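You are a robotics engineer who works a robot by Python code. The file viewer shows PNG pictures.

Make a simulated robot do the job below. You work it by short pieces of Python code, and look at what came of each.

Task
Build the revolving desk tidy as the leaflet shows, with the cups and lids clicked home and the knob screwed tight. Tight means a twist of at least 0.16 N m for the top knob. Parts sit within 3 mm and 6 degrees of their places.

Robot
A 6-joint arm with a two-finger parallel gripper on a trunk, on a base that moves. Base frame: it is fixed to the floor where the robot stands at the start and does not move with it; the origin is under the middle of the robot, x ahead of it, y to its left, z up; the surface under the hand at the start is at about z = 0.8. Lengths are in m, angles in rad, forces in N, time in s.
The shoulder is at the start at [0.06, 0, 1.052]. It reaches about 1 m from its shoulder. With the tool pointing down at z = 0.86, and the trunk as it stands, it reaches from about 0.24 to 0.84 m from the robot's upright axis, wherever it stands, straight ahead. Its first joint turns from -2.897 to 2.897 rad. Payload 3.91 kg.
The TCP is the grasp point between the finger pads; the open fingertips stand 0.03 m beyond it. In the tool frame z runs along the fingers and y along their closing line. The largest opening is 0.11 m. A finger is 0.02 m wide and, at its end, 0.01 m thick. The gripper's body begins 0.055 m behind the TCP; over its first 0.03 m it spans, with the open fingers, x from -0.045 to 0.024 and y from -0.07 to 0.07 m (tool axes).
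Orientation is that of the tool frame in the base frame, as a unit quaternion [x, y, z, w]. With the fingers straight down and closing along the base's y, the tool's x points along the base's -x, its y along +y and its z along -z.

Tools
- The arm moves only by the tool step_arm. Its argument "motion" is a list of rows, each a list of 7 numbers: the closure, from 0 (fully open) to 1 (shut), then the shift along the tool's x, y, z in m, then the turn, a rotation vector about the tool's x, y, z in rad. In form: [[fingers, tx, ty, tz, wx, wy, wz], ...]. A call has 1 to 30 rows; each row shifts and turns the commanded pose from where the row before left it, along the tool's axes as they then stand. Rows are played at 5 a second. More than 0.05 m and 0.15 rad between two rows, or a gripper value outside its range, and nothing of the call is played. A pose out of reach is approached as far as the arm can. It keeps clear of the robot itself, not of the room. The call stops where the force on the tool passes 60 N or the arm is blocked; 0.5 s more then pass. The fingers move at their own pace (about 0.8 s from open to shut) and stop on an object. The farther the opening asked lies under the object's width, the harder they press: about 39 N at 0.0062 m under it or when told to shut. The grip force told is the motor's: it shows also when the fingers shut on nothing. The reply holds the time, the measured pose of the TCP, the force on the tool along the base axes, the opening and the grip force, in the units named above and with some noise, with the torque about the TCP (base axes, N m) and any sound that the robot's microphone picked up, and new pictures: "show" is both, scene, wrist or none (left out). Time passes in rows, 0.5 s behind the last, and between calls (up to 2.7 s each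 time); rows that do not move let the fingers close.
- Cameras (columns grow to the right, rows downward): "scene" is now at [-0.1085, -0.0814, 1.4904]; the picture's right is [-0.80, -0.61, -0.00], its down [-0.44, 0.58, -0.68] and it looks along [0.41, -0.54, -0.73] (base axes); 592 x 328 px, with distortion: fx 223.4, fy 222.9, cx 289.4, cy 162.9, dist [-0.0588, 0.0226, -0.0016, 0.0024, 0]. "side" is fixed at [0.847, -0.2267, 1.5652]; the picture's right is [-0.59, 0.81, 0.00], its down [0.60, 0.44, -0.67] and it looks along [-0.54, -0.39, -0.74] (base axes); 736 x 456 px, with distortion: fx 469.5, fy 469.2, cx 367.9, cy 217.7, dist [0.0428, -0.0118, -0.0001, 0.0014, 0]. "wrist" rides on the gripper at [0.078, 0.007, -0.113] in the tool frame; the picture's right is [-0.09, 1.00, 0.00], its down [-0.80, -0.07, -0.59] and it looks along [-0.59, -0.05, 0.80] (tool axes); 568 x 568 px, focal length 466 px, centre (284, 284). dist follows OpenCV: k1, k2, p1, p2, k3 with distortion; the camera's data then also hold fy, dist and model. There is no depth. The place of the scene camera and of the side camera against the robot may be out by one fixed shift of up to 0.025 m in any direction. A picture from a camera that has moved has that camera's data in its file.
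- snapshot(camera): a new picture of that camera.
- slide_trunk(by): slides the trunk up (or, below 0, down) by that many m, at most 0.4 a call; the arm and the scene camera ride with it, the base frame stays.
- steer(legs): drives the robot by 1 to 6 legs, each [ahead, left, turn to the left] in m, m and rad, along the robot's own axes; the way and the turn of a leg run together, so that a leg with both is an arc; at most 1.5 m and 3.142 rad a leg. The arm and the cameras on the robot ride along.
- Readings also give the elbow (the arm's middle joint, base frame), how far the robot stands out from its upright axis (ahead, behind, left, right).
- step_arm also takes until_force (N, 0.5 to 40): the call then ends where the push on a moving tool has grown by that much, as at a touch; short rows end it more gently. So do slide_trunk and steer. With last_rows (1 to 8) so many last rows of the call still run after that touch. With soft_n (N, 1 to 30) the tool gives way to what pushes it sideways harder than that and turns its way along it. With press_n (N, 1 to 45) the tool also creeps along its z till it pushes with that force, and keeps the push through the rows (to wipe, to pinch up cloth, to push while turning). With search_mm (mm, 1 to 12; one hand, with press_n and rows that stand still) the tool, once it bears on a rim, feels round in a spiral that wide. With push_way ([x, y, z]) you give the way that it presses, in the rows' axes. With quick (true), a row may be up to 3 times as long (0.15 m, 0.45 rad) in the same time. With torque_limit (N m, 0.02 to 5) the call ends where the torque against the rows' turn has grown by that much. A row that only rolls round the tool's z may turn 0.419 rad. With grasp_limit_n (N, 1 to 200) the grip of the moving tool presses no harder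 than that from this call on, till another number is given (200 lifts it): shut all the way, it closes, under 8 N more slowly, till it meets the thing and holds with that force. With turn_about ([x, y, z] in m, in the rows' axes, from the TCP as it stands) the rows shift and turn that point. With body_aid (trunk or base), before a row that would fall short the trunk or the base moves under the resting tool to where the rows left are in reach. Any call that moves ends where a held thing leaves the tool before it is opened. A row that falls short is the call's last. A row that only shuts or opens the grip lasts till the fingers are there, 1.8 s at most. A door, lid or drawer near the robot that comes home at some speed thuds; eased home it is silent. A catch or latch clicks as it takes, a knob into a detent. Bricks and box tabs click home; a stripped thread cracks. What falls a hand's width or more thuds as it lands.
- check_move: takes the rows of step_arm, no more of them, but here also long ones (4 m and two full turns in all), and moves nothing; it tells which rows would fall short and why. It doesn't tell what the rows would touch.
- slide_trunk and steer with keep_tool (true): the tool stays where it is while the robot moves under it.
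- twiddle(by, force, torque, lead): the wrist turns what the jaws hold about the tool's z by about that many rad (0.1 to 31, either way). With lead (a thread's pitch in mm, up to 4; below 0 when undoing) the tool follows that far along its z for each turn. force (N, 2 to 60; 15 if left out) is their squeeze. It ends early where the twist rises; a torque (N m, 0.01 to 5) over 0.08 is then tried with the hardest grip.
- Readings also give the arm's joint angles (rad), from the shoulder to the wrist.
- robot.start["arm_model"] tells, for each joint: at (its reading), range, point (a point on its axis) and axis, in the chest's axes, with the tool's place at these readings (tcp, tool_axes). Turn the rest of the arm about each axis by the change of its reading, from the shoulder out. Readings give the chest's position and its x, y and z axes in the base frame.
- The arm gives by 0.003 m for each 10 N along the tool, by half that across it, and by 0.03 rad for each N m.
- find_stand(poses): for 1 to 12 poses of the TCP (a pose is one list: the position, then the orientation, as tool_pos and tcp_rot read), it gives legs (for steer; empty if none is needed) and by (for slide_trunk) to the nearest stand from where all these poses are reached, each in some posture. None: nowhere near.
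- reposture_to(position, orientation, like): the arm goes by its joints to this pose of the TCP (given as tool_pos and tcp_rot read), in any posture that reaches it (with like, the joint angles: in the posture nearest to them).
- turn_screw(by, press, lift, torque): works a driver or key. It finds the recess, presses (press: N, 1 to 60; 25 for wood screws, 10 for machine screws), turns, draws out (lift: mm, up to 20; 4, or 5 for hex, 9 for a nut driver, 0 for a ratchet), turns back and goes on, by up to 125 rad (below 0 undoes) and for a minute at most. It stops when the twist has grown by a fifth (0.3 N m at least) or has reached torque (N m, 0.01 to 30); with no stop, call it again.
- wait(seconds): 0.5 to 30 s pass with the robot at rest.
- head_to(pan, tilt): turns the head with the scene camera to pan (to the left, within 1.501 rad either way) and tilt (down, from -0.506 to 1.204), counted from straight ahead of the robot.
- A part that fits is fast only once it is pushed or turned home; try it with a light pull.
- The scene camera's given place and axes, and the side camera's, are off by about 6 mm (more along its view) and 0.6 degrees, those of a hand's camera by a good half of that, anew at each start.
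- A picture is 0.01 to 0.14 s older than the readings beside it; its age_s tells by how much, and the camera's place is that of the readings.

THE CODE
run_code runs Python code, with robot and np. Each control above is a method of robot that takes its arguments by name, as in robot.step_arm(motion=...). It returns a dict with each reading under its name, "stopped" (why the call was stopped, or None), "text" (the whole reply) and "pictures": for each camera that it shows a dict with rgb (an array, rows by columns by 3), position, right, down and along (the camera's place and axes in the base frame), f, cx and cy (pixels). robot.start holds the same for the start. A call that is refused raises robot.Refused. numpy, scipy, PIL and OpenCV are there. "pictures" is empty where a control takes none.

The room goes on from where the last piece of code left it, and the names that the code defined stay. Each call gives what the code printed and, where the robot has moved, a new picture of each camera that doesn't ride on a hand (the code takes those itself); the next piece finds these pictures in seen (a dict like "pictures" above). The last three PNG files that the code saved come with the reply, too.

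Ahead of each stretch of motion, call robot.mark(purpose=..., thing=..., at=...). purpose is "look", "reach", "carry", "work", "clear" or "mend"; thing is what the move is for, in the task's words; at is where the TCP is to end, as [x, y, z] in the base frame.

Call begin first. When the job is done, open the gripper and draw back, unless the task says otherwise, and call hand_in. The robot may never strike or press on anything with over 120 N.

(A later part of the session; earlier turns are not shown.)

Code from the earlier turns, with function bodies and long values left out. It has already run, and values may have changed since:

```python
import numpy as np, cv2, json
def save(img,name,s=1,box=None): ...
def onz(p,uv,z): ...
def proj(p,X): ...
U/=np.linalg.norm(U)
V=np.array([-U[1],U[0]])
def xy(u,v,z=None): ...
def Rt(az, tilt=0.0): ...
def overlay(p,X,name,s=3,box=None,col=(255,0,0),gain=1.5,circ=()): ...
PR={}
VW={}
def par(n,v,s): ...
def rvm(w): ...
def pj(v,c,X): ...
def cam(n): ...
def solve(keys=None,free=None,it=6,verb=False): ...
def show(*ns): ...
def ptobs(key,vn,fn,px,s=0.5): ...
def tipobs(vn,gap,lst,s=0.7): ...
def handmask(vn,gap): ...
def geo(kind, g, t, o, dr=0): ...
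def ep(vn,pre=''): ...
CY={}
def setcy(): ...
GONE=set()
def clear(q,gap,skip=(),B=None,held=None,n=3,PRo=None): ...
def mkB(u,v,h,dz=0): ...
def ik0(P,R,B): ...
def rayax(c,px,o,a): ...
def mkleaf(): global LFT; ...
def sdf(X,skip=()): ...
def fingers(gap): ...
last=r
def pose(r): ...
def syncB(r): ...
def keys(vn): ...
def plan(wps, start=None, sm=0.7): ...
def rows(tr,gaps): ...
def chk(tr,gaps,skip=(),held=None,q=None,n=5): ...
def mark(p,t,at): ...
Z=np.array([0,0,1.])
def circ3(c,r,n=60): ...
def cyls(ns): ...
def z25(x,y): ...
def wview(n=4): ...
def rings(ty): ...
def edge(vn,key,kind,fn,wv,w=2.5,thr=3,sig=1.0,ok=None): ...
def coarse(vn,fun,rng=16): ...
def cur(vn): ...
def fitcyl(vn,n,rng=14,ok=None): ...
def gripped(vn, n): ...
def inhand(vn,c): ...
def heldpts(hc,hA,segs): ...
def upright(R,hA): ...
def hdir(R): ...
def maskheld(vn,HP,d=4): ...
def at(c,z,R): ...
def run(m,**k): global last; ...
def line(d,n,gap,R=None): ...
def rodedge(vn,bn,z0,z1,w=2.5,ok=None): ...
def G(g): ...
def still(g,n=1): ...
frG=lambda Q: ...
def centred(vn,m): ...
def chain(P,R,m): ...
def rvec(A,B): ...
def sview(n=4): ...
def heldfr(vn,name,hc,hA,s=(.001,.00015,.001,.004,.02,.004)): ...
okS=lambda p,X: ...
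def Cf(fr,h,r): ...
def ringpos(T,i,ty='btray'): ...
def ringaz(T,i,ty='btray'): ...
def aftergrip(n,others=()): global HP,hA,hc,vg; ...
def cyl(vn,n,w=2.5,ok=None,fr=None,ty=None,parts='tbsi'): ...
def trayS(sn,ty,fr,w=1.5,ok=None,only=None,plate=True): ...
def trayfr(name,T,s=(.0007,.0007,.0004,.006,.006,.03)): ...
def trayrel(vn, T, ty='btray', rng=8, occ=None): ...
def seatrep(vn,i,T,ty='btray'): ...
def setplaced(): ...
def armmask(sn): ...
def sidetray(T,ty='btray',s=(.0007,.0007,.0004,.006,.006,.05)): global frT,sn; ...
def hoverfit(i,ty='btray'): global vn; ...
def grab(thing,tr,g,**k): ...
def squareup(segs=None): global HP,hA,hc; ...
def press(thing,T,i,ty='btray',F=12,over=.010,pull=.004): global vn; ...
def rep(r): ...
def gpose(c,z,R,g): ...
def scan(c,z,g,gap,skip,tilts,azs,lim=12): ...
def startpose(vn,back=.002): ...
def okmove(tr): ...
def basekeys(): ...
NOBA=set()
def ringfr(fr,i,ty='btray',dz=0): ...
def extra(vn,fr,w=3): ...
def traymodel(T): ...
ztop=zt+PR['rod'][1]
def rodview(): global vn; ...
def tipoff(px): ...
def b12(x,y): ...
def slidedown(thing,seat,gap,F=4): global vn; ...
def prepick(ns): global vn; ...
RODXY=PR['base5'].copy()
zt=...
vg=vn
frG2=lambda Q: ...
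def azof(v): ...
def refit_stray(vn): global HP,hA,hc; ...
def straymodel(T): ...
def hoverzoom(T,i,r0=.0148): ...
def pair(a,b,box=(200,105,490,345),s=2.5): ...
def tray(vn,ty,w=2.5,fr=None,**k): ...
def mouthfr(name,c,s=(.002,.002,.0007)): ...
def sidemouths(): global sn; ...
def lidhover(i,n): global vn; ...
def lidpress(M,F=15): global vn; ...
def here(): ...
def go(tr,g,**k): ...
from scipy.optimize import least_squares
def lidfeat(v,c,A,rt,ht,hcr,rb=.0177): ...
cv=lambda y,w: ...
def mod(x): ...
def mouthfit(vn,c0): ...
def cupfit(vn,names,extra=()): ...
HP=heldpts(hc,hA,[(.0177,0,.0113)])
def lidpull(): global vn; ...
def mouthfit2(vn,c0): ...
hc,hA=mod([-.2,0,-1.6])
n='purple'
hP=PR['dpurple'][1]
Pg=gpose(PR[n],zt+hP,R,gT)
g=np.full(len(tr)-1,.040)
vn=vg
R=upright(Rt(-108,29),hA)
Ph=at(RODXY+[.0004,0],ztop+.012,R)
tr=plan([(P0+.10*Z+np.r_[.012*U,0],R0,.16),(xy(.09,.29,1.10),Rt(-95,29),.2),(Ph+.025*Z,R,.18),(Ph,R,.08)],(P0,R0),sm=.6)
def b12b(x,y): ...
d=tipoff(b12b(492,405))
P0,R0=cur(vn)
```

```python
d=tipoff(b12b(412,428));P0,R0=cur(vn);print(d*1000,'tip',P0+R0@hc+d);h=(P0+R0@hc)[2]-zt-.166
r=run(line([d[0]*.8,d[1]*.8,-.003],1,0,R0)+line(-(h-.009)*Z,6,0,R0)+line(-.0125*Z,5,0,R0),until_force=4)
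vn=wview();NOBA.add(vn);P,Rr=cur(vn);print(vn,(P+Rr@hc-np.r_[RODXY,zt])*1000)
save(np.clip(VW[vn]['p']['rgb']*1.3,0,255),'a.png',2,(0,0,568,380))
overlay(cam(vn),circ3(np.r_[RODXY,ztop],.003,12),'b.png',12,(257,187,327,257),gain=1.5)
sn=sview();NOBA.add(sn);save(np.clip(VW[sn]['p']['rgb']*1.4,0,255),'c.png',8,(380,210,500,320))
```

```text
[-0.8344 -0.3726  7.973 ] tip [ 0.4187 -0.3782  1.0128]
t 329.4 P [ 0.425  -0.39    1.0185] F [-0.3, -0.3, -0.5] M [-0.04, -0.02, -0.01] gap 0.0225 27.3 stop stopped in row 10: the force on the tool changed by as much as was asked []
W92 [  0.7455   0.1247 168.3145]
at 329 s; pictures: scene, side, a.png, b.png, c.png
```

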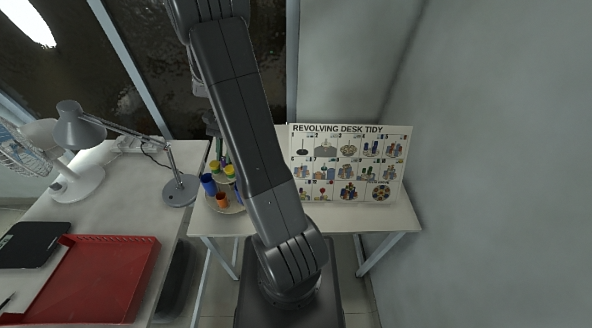

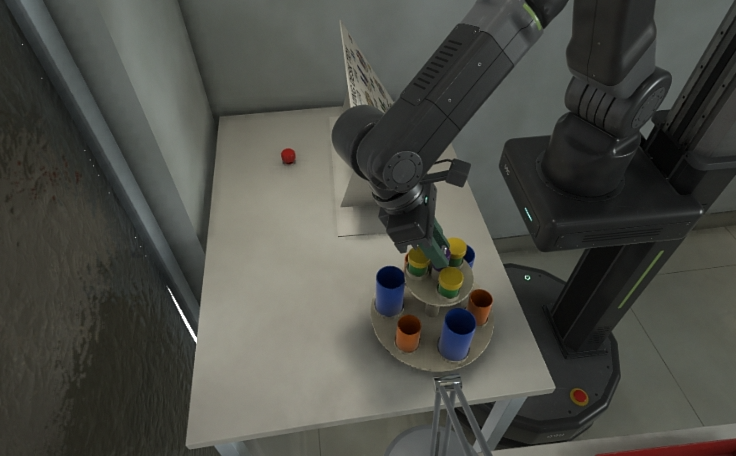

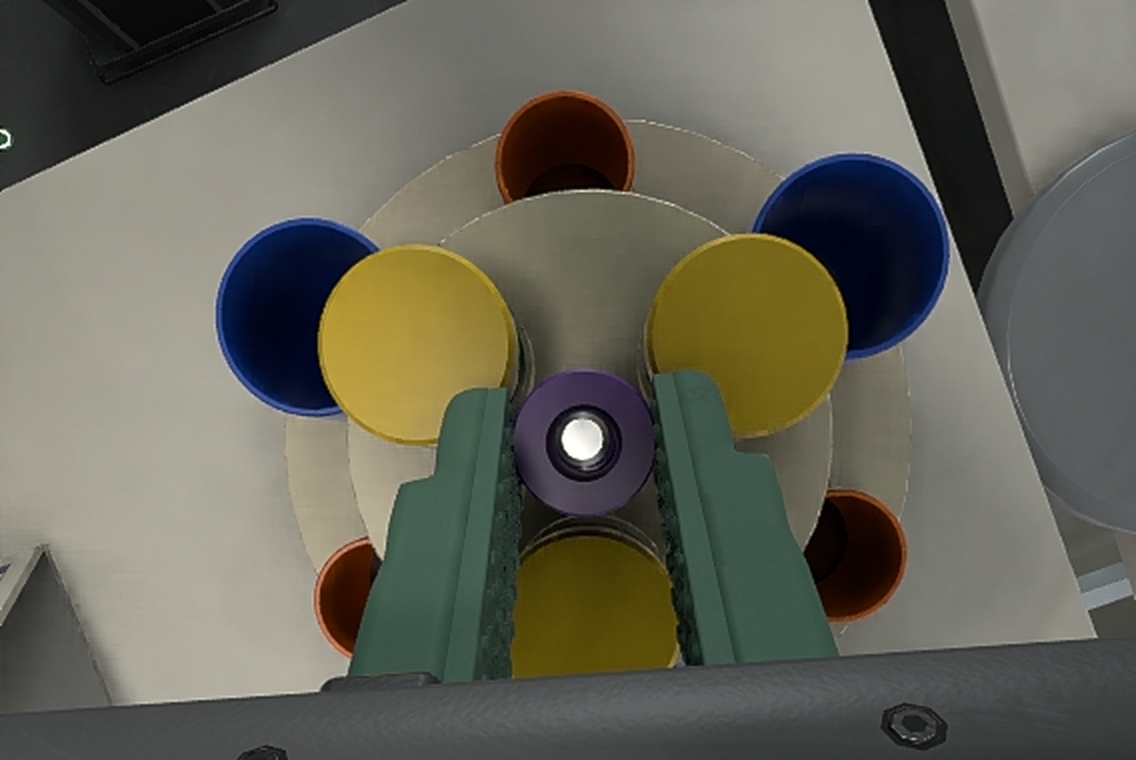

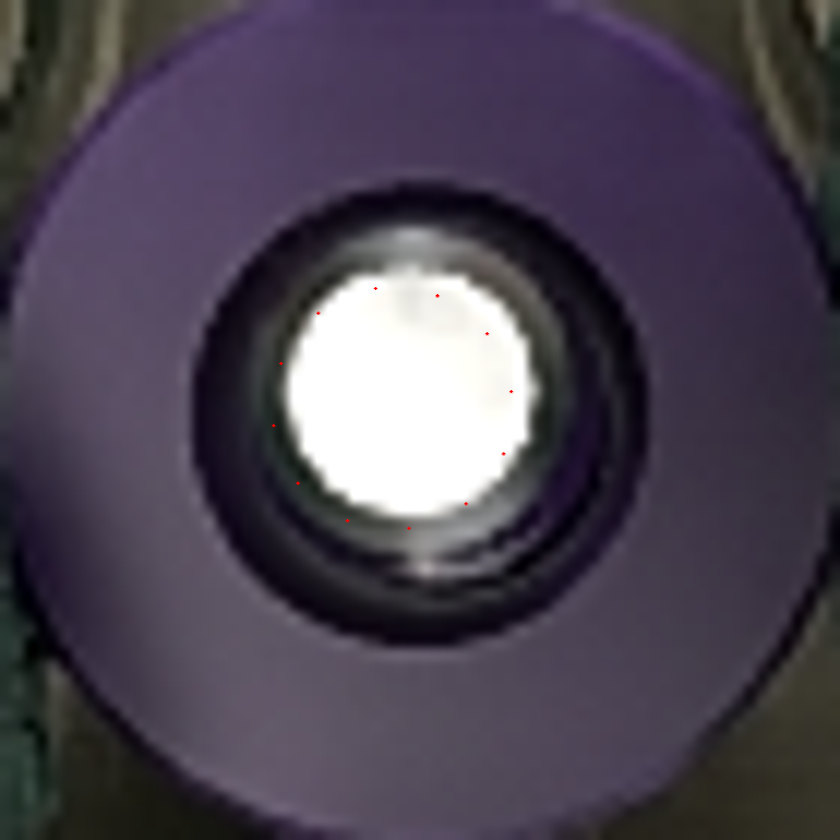

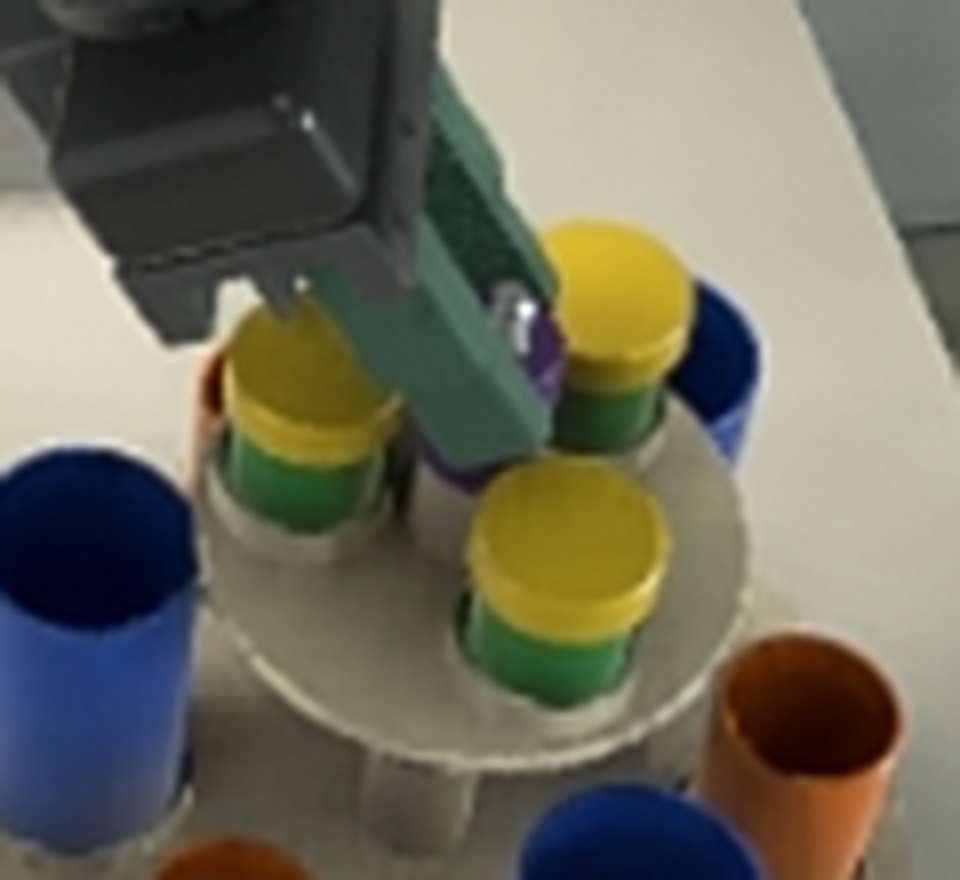

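```python
CY['purple']=(RODXY.copy(),.012,zt+.167,zt+.2005)
K0=np.r_[PR['knob'],zt+.016];ims=[];KB={}
for k in VW:
    c=cam(k);dd=(K0-c['position'])@c['along']
    if dd<.05: continue
    p=proj(c,K0);H,W=np.asarray(c['rgb']).shape[:2];s=c['f']/dd*.001
    if VW[k]['cam']=='W' and -20<p[0]<W+20 and -40<p[1]<340:
        v=c['position']-K0;print(k,np.round(p),'px/mm %.2f elev %.0f'%(s,np.degrees(np.arcsin(v[2]/np.linalg.norm(v)))));KB[k]=(p,s)
def kcrop(k,X=(),size=480,K0=K0,hw=30,gain=1.8):
    c=cam(k);p=proj(c,K0);s=c['f']/((K0-c['position'])@c['along'])*.001;h=int(round(hw*s));b=(int(p[0])-h,int(p[1])-h,int(p[0])+h,int(p[1])+h)
    im=overlay(c,X,None,size/(2*h),b,col=(0,255,255),gain=gain);return cv2.resize(im,(size,size))
ks=list(KB)+[sn];ims=[kcrop(k) for k in ks];print(ks)
while len(ims)%3: ims.append(ims[0]*0)
save(np.concatenate([np.concatenate(ims[i:i+3],1) for i in range(0,len(ims),3)]),'a.png')
```

```text
W21 [526. 184.] px/mm 2.37 elev 54
W47 [162.  13.] px/mm 2.37 elev 61
['W21', 'W47', 'S20']
at 329 s; pictures: a.png
```

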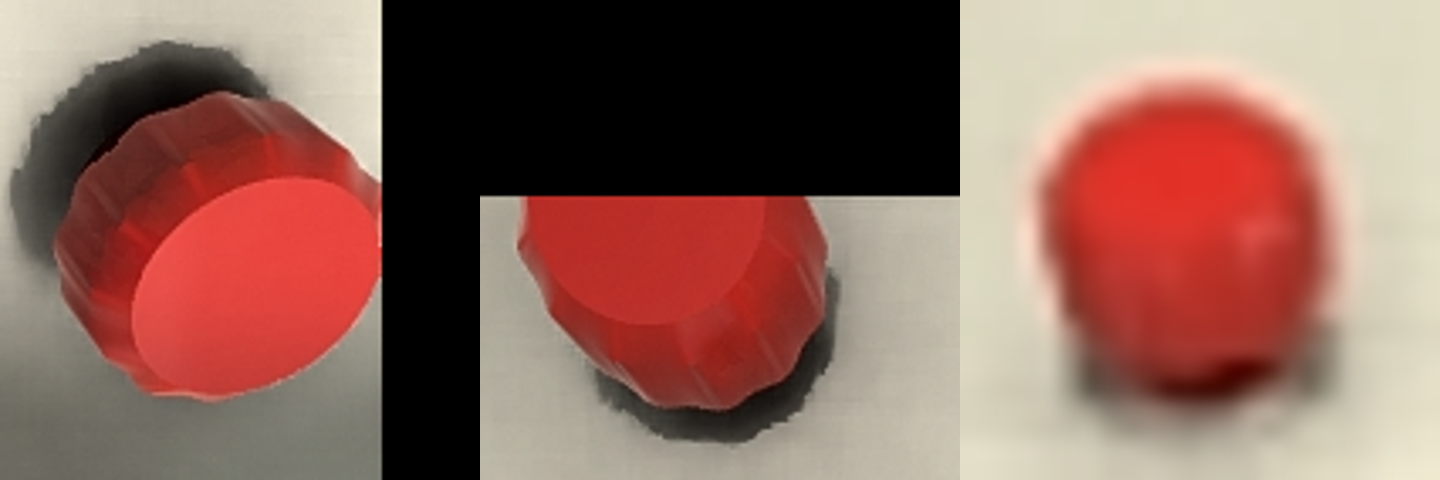

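```python
A_=overlay(cam('W21'),[],None,8,(460,130,568,240),gain=1.8)
B_=overlay(cam('W47'),[],None,8,(95,0,203,110),gain=1.8)
save(np.concatenate([A_,B_],1),'a.png')
C_=overlay(cam('W75'),[],None,8,(325,0,495,72),gain=2.4);D_=overlay(cam('W74'),[],None,8,(290,0,460,40),gain=2.4)
save(np.concatenate([C_,D_],0),'b.png')
save(np.clip(VW['W48']['p']['rgb']*1.4,0,255),'c.png',2,(0,0,568,380))
```

```text
at 329 s; pictures: a.png, b.png, c.png
```

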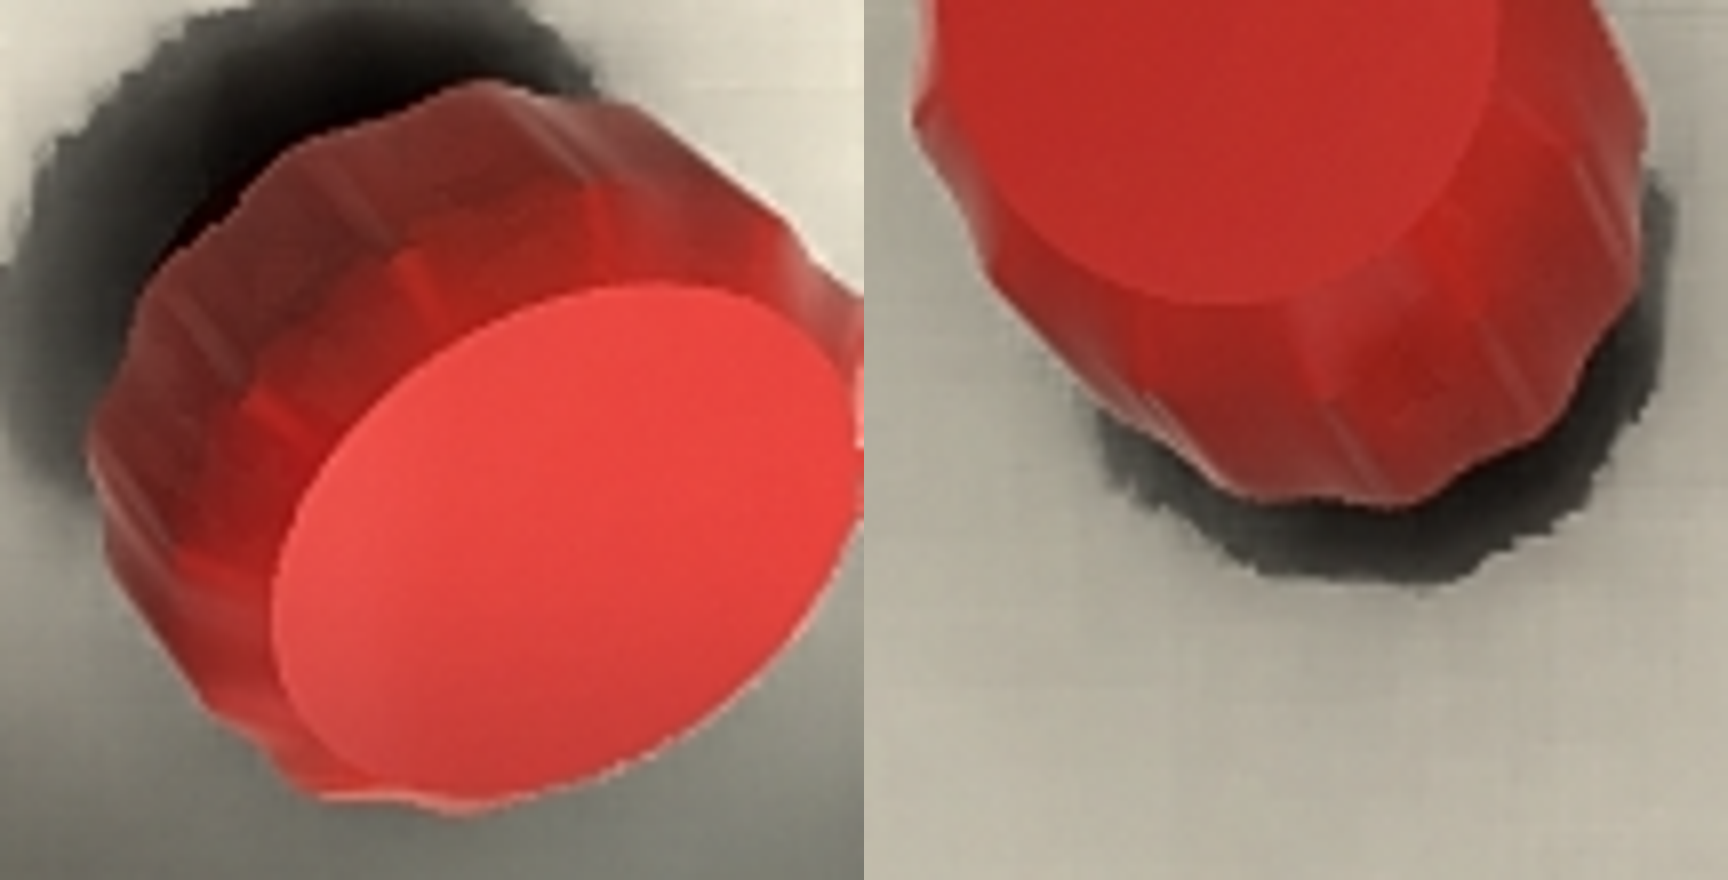

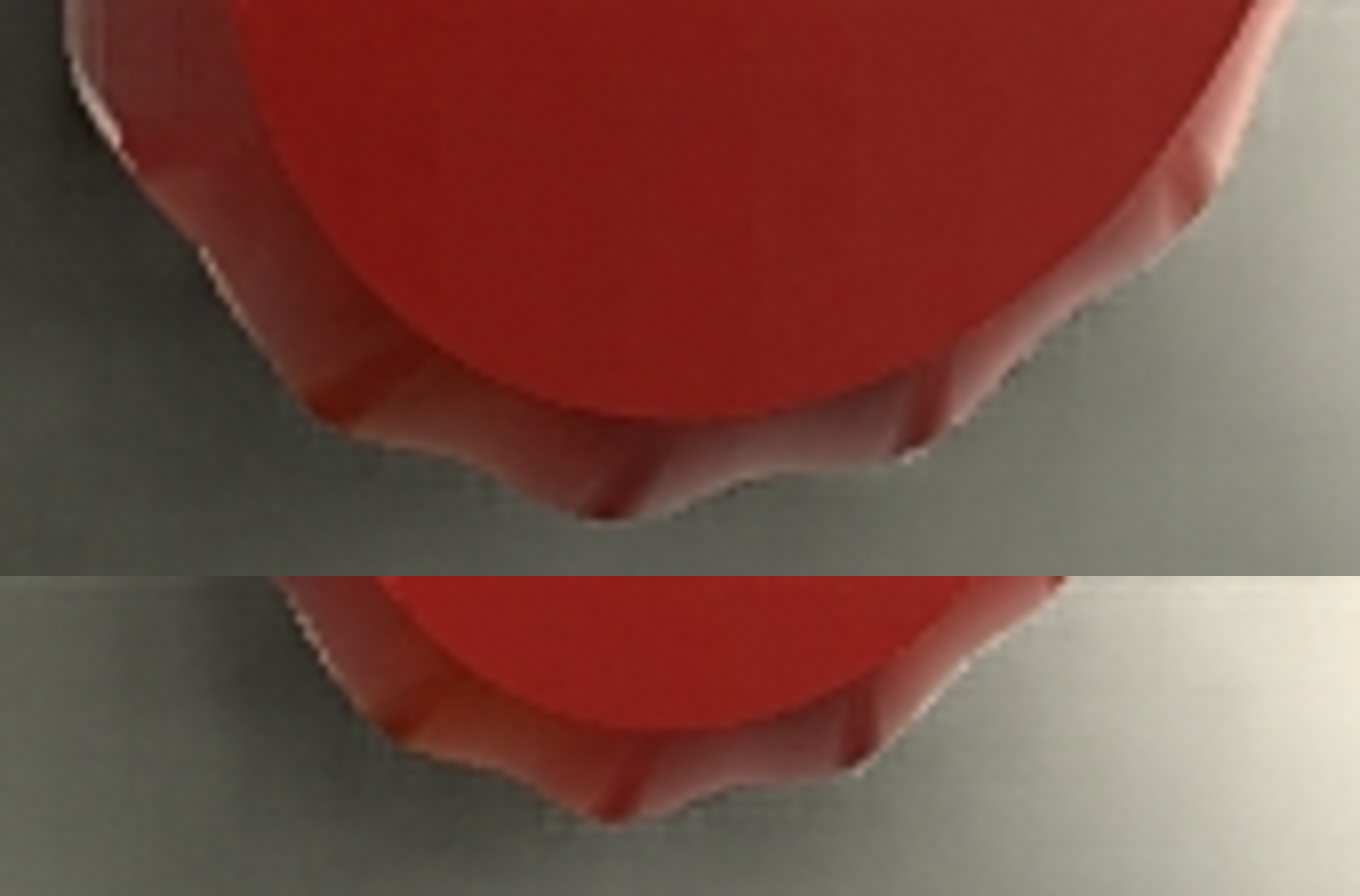

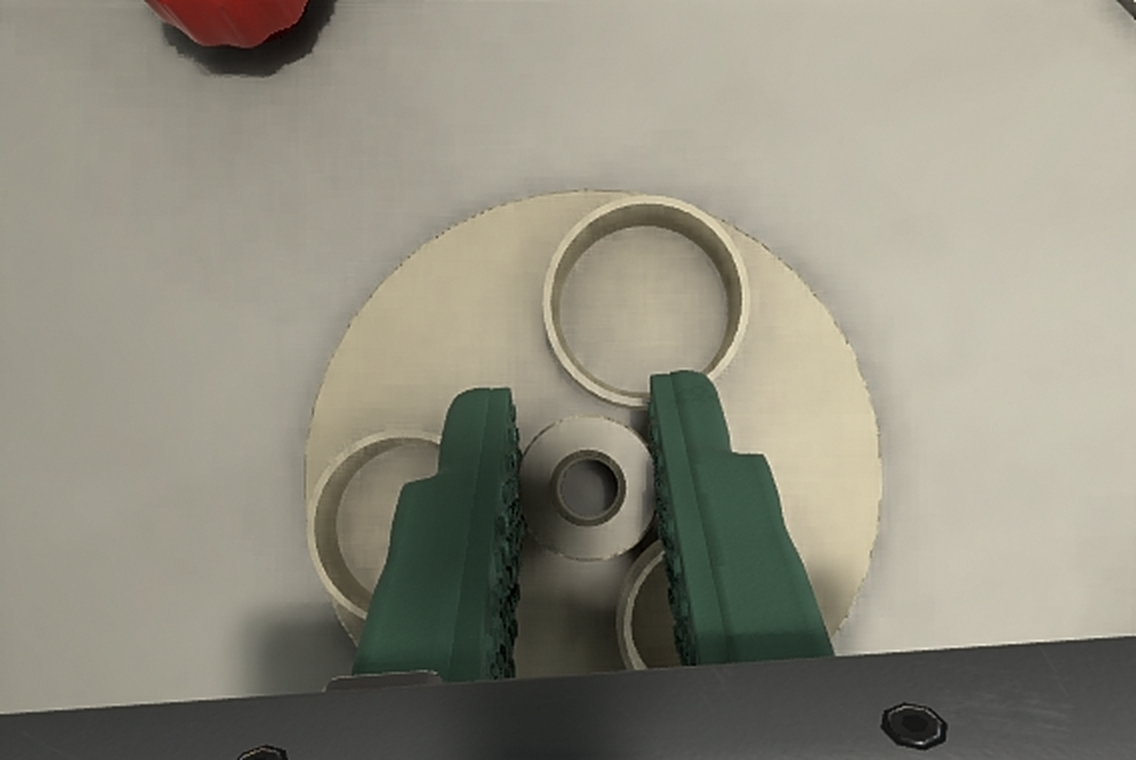

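```python
def z8(pts,o,sub=(0,0)): return np.array(o)+(np.array(pts,float)-sub+.5)/8-.5
KO={'W21':(z8([(272,620),(290,530),(345,435),(440,348),(540,298),(640,280),(740,295),(820,355),(855,430),(810,620),(740,700),(660,755),(370,783),(300,715)],(460,130)),z8([(178,555),(247,398),(400,253),(600,185),(778,222),(315,795),(465,815)],(460,130)),z8([(90,440),(160,280),(305,143),(485,80),(625,103)],(460,130))),
'W47':(z8([(932,30),(960,130),(1030,225),(1130,288),(1220,305),(1320,280),(1420,205),(1480,105),(1498,20)],(95,0),(864,0)),z8([(910,120),(990,275),(1140,393),(1320,402),(1478,318),(1573,155)],(95,0),(864,0)),z8([(1235,495),(1400,508),(1548,428),(1638,278),(1648,120)],(95,0),(864,0))),
'W75':(z8([(232,10),(275,160),(360,290),(480,378),(600,415),(720,422),(850,395),(960,340),(1080,245),(1180,125),(1250,10)],(325,0)),z8([(125,160),(325,420),(605,520),(920,450),(1205,205)],(325,0)),None),
'W74':(z8([(385,585),(470,670),(560,715),(670,732),(780,715),(880,668),(970,590)],(290,0),(0,576)),z8([(390,738),(612,823),(855,768)],(290,0),(0,576)),None)}
def kres(x):
    r=[]
    for j,(k,L) in enumerate(KO.items()):
        c=x[:2]+x[8+2*j:10+2*j]
        for m,p in enumerate(L):
            if p is not None: r+=list((np.linalg.norm(onz(cam(k),p,zt+x[2+2*m]/1000)[:,:2]*1000-c,axis=1)-x[3+2*m])/.2)
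    return np.r_[r,x[8:]/.6]
s=least_squares(kres,np.r_[PR['knob']*1000,32,13,25,17,12,17,np.zeros(8)]);KX=s.x;print(np.round(KX,2),np.sqrt(np.diag(np.linalg.inv(s.jac.T@s.jac)))[:8],np.sqrt(np.mean(s.fun**2)))
for j,(k,L) in enumerate(KO.items()):
    for m in(1,2):
        if L[m] is not None: print(k,m,[round(azof(X-np.r_[KX[:2]+KX[8+2*j:10+2*j],0]/1000),1) for X in onz(cam(k),L[m],zt+KX[2+2*m]/1000)])
kc=KX[:2]/1000
X=np.concatenate([circ3(np.r_[kc,zt+KX[2+2*m]/1000],KX[3+2*m]/1000,36) for m in range(3)]+[circ3(np.r_[kc,zt],.011,24)])
save(np.concatenate([kcrop(k,X,700) for k in('W21',sn)],1),'a.png')
```

```text
[ 245.2  -881.79   30.85   14.02   26.7    17.33   13.09   17.41    0.55   -0.08   -0.     -0.23   -0.99   -0.19    0.45    0.51] [0.3032 0.3044 0.5801 0.0639 0.6    0.0805 0.7867 0.1895] 0.68897267459182
W21 1 [np.float64(81.4), np.float64(52.6), np.float64(21.8), np.float64(-9.0), np.float64(-40.6), np.float64(143.2), np.float64(171.4)]
W21 2 [np.float64(81.4), np.float64(50.6), np.float64(19.8), np.float64(-9.4), np.float64(-34.6)]
W47 1 [np.float64(51.0), np.float64(79.3), np.float64(111.1), np.float64(141.6), np.float64(171.6), np.float64(-157.9)]
W47 2 [np.float64(111.5), np.float64(141.4), np.float64(171.3), np.float64(-158.4), np.float64(-131.6)]
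W75 1 [np.float64(-37.7), np.float64(-7.5), np.float64(22.1), np.float64(52.2), np.float64(82.7)]
W74 1 [np.float64(-7.3), np.float64(21.9), np.float64(51.2)]
at 329 s; pictures: a.png
```

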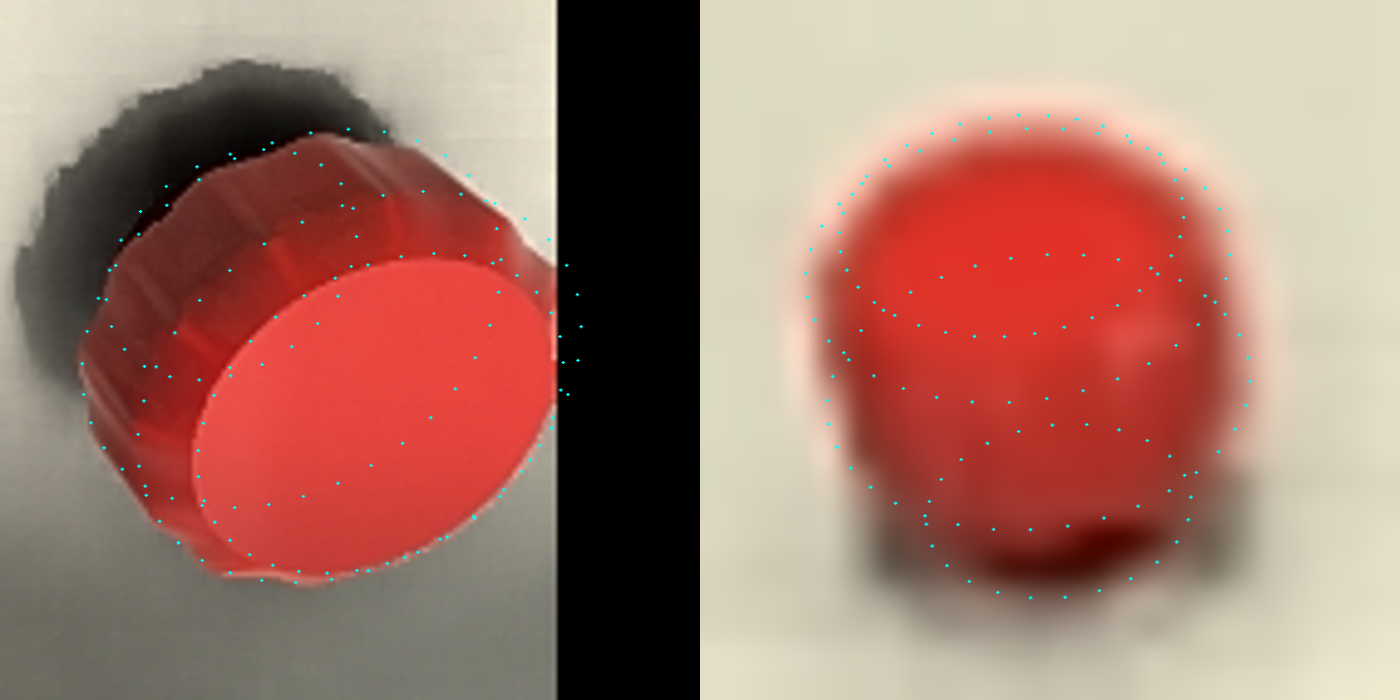

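```python
PR['knob']=kc.copy();KH=KX[2]/1000;CY['knob']=(kc.copy(),.0176,zt,zt+KH);n='knob'
gK=[0,0,.036]
scan(kc,zt,gK,.052,('knob','table'),[0],[-53.3,-23.3,6.7,36.7,66.7])
P0,R0=here();R=Rt(6.7,0);Pg=gpose(kc,zt,R,gK)
tr=plan([(P0+.07*Z,R0,.14),(xy(.27,.37,1.12),Rt(-62,14),.22),(xy(.58,.42,1.06),Rt(0,0),.23),(Pg+.13*Z,R,.2),(Pg+.045*Z,R,.13)],(P0,R0),sm=.6)
g=np.where(np.arange(len(tr)-1)<6,.033,.052)
c=chk(tr,g,('purple','knob'),n=12);okmove(tr)
chk(tr+[(Pg,R)],.052,('purple','knob','table','lid1','lid2','lid3','gr1','gr2','gr3','rod','stray','stray.h'),n=6)
```

```text
tilt 0  -53.3:44 -23.3:44 6.7:44 36.7:44
rows 26 ikerr 0.0000 maxdq 0.21 minq6 0.94 q [ 0.31  1.13  1.07 -0.    0.94 -2.02] [(6, 'fing-lid3', 0), (7, 'fing-lid2', 0), (11, 'fing-rod', 0), (14, 'fing-gr1', 0), (14, 'fing-gr2', 0), (14, 'fing-lid1', 0), (19, 'fing-gr3', 0), (25, 'fing-stray.h', 0), (51, 'fing-table', 25), (71, 'arm-leaflet', 25), (105, 'body-knob', 25), (105, 'cam-wall', 22)]
every row is in reach
rows 27 ikerr 0.0000 maxdq 0.21 minq6 0.88 q [ 0.31  1.21  1.05 -0.    0.88 -2.02] [(44, 'arm-leaflet', 26), (54, 'fing-teal', 0), (60, 'body-knob', 26), (63, 'fing-dark', 0), (68, 'body-rod', 0), (71, 'body-lid1', 0)]
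at 329 s; pictures: scene, side
```

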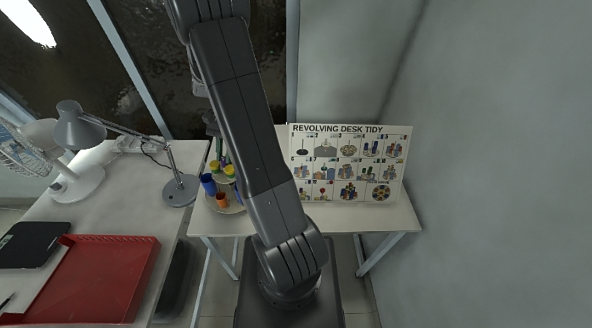

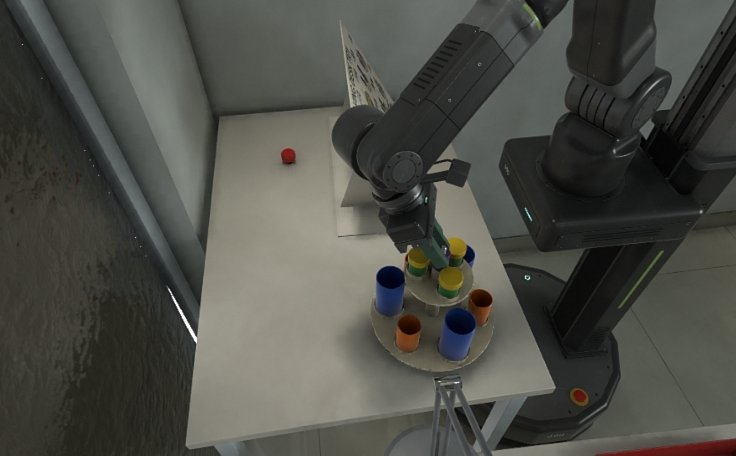

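```python
mark('clear','purple spacer',P0);r=run(still(.033))
mark('reach','red knob',Pg);r=go(tr,g)
vn=wview();NOBA.add(vn);sn=sview(8);NOBA.add(sn)
def kmodel(c,A=np.eye(3),a0=21.7):
    t=np.radians(a0+30*np.arange(12));D=np.outer(np.cos(t),np.r_[U,0])+np.outer(np.sin(t),np.r_[V,0])
    return np.r_[circ3([0,0,KH],KX[3]/1000,48),D*.0174+KX[4]/1000*Z,D*.0174+KX[6]/1000*Z]@A.T+c
save(kcrop(vn,kmodel(np.r_[kc,zt]),900,K0=np.r_[kc,zt+.018],hw=28),'b.png')
save(np.clip(VW[sn]['p']['rgb']*1.4,0,255),'a.png',6,(360,230,510,380))
```

```text
t 330.1 P [ 0.4254 -0.3897  1.0183] F [-0.1, -0.5, 0.2] M [-0.03, -0.01, 0.02] gap 0.0325 0.1 stop  ['mean force: [0.01, -0.3, 0.54]']
t 336.4 P [ 0.2451 -0.8785  0.8782] F [-0.1, 0.5, 0.0] M [-0.02, 0.0, 0.0] gap 0.0515 0.0 stop  []
at 336 s; pictures: scene, side, b.png, a.png
```

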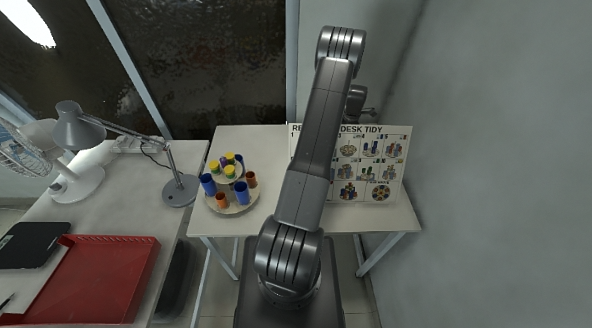

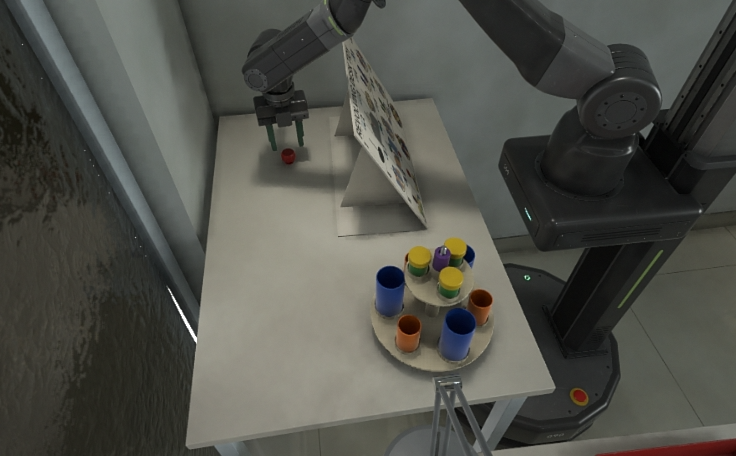

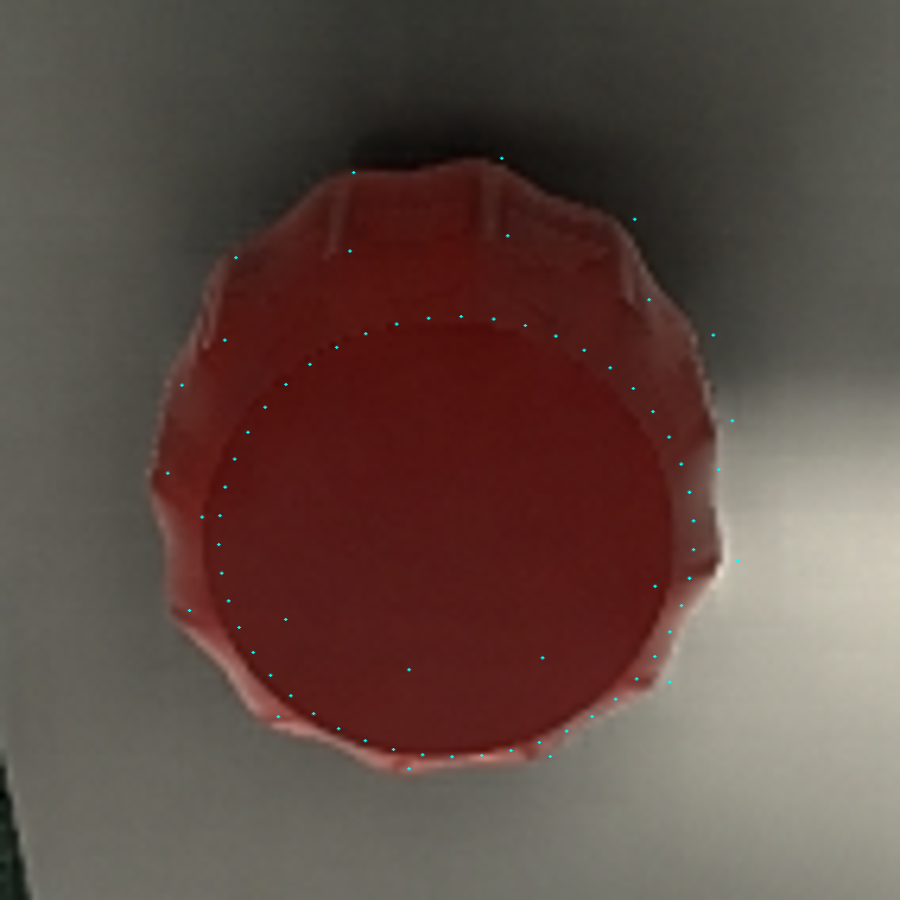

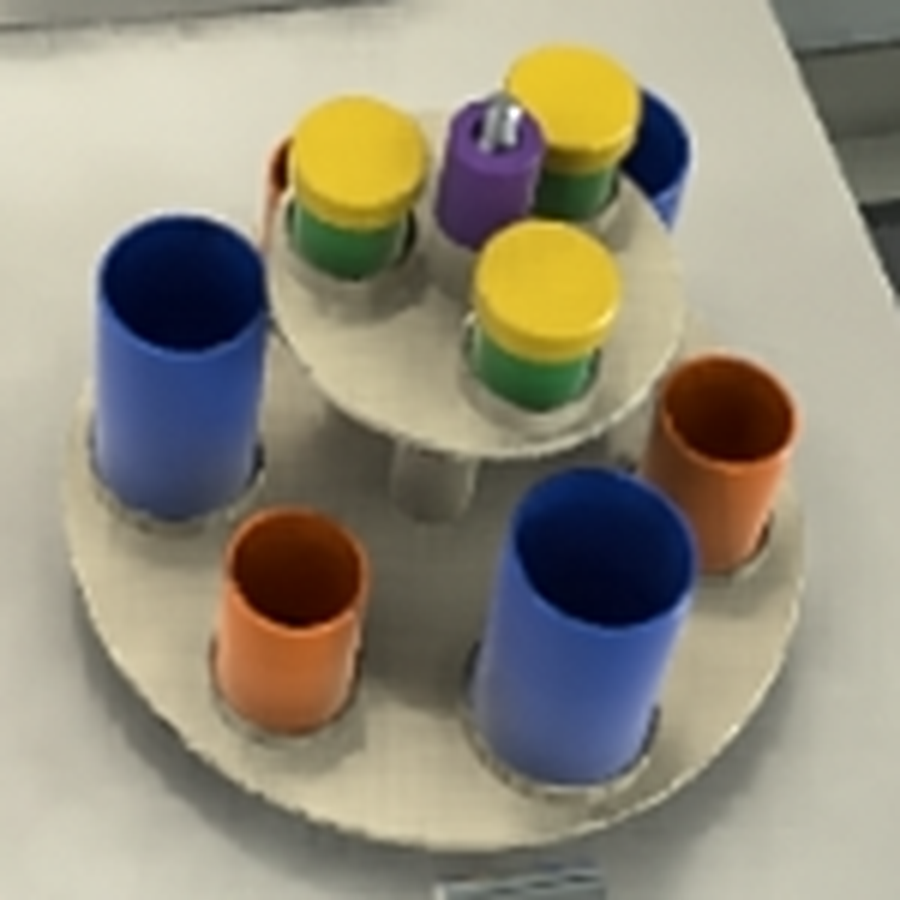

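```python
def knobfit(vn,rng=6):
    rt=KX[3]/1000
    def f(w=1.5): edge(vn,'knobT.top','all',lambda Q:(np.r_[kc,zt+KH],rt,0),None,w,thr=.5)
    return f
vn=wview(12);NOBA.add(vn);par('v'+vn,np.zeros(6),np.array([.002,.002,.0012,.001,.001,.001]));P,Rr=cur(vn);print(P,pose(last)[0])
PR['v'+vn][:3]=.0011*Rr[:,1];f=knobfit(vn);f();solve(keys(vn),['v'+vn]);f(1);solve(keys(vn),['v'+vn],verb=True);show('v'+vn)
save(np.concatenate([kcrop(vn,X,760,K0=np.r_[kc,zt+.018],hw=22,gain=2.6) for X in(kmodel(np.r_[kc,zt]),ep(vn))],1),'b.png');print((Pg-cur(vn)[0])*1000,cur(vn)[1][:,2])
```

```text
[ 0.2449 -0.8805  0.8799] [ 0.2451 -0.8785  0.8782]
rms 0.18762860257925754 109
vW94 [-1.03  0.44  0.52  0.01 -0.02 -0.  ] +- [0.15 0.16 0.43 1.   1.   1.  ]
[  1.3641  -1.697  -45.056 ] [-0.001   0.0018 -1.    ]
at 336 s; pictures: b.png
```

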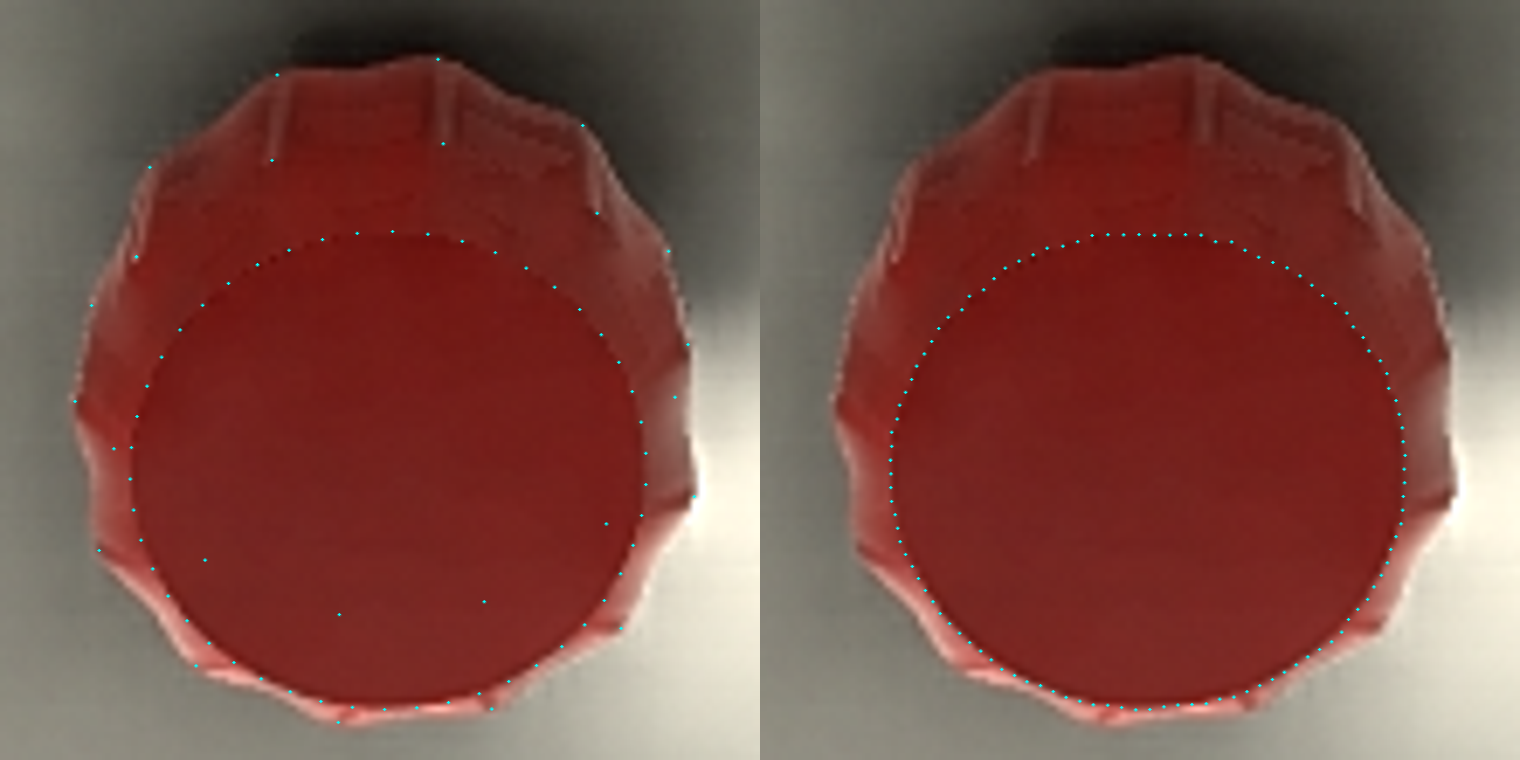

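```python
tr=plan([(Pg+.003*Z,R,.06)],cur(vn),sm=.4);chk(tr,.052,(n,));mark('reach','red knob',Pg);r=go(tr,.052)
def knobview(sh=None):
    global vn
    vn=wview(10);NOBA.add(vn);par('v'+vn,np.zeros(6),np.array([.002,.002,.0012,.001,.001,.001]));f=knobfit(vn)
    print(vn,coarse(vn,lambda:f(1.5),10));solve(keys(vn),['v'+vn]);f(1.2);solve(keys(vn),['v'+vn],verb=True);show('v'+vn)
    save(np.concatenate([kcrop(vn,X,760,K0=np.r_[kc,zt+.018],hw=24,gain=2.6) for X in(kmodel(np.r_[kc,zt]),ep(vn))],1),'b.png');h,A=inhand(vn,np.r_[kc,zt]);print('in hand',h*1000,A[:,2]);return h,A
knobview();
```

```text
rows 6 ikerr 0.0000 maxdq 0.02 minq6 0.89 q [ 0.31  1.2   1.05 -0.    0.89 -2.02] [(9, 'fing-table', 5), (46, 'arm-leaflet', 5), (63, 'body-knob', 5), (94, 'body-table', 5), (96, 'arm-knob', 5)]
t 338.1 P [ 0.2437 -0.879   0.8363] F [-0.3, 0.3, -0.4] M [0.01, -0.01, -0.04] gap 0.0515 0.0 stop  []
W95 [-0.5 -2.5]
rms 0.1972537586827933 120
vW95 [-0.02  0.13  1.18  0.06 -0.08  0.  ] +- [0.12 0.13 0.27 1.   1.   1.  ]
in hand [ 0.0236 -1.4756 39.4794] [ 0.0006  0.0039 -1.    ]
at 338 s; pictures: scene, side, b.png
```

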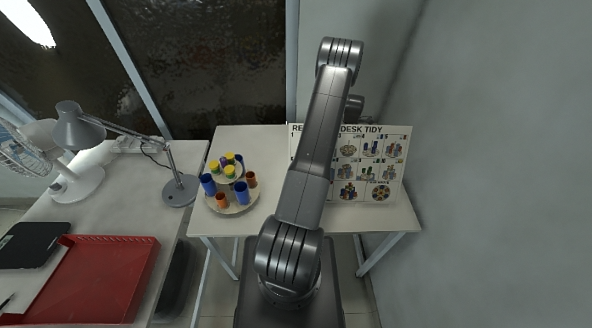

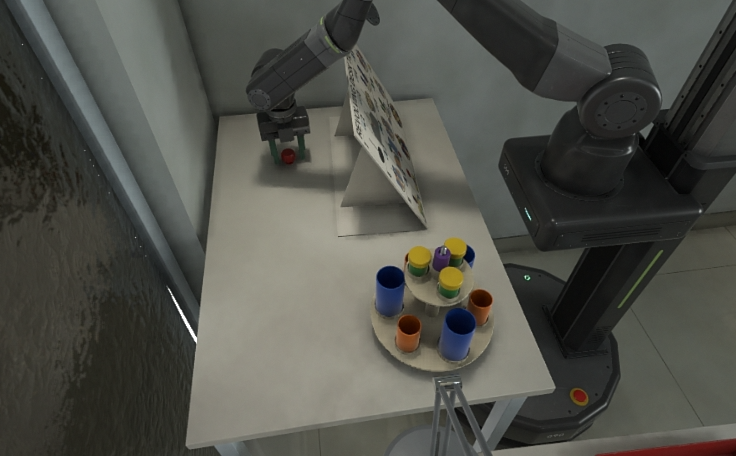

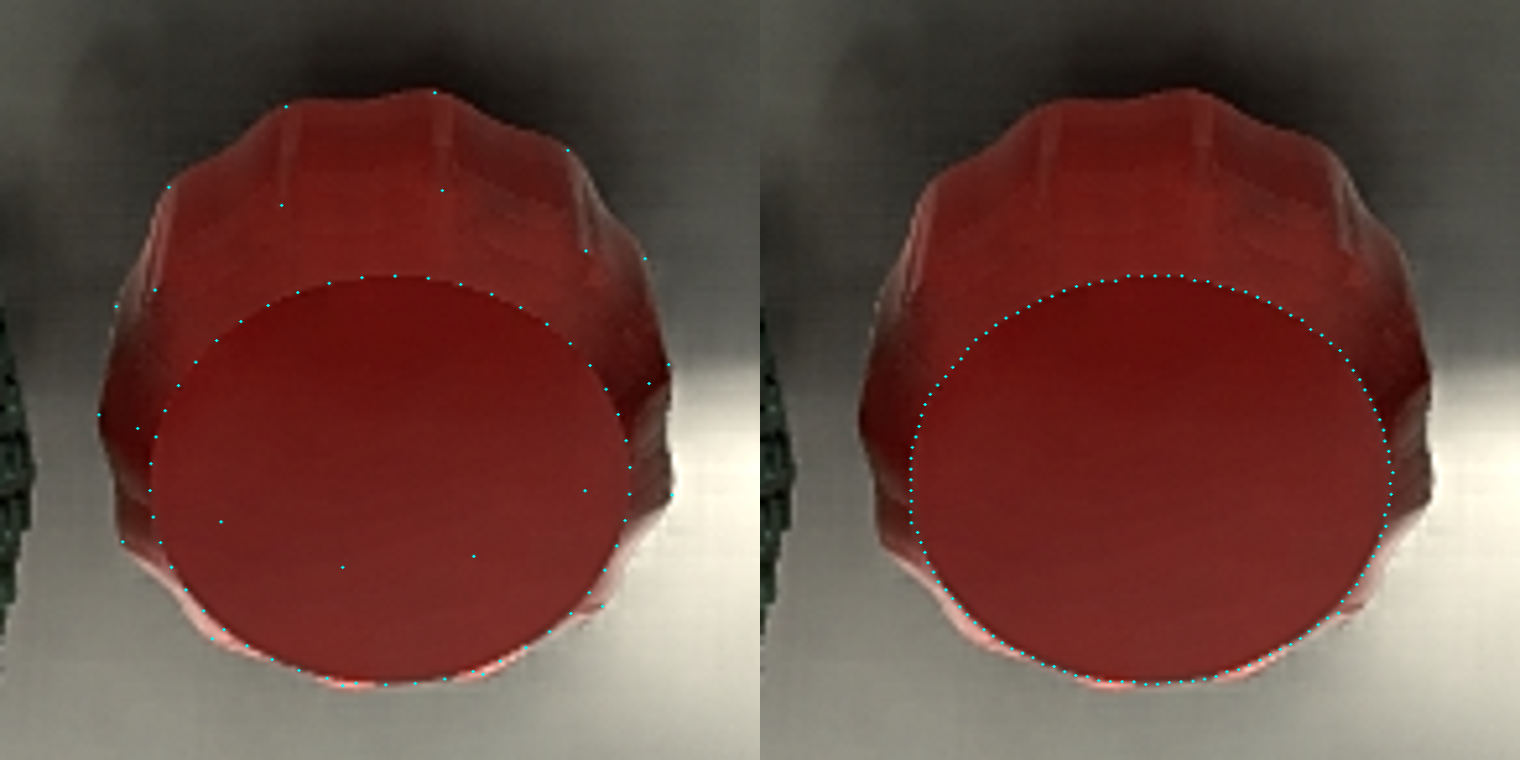

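```python
r=run([[G(.052),.0001,-.0007,.0015,0,0,0],[1,.0001,-.0007,.0015,0,0,0]]+still(0,5),grasp_limit_n=30)
vg0=vn;hc,hA=knobview();vg=vn;GONE.add(n);CY.pop(n,None)
save(np.clip(VW[vn]['p']['rgb']*1.6,0,255),'a.png',2,(0,0,568,380))
```

```text
t 339.5 P [ 0.2466 -0.8818  0.8336] F [0.4, 0.4, 0.3] M [0.0, 0.04, 0.04] gap 0.0325 26.7 stop  ['mean force: [-0.18, -0.06, 0.24]']
W96 [0.  1.5]
rms 0.1779861606780764 101
vW96 [-0.68 -0.65  0.59  0.02 -0.07  0.  ] +- [0.12 0.15 0.29 1.   1.   1.  ]
in hand [-0.4365 -0.0753 35.9551] [-0.0024  0.0011 -1.    ]
at 340 s; pictures: scene, side, b.png, a.png
```

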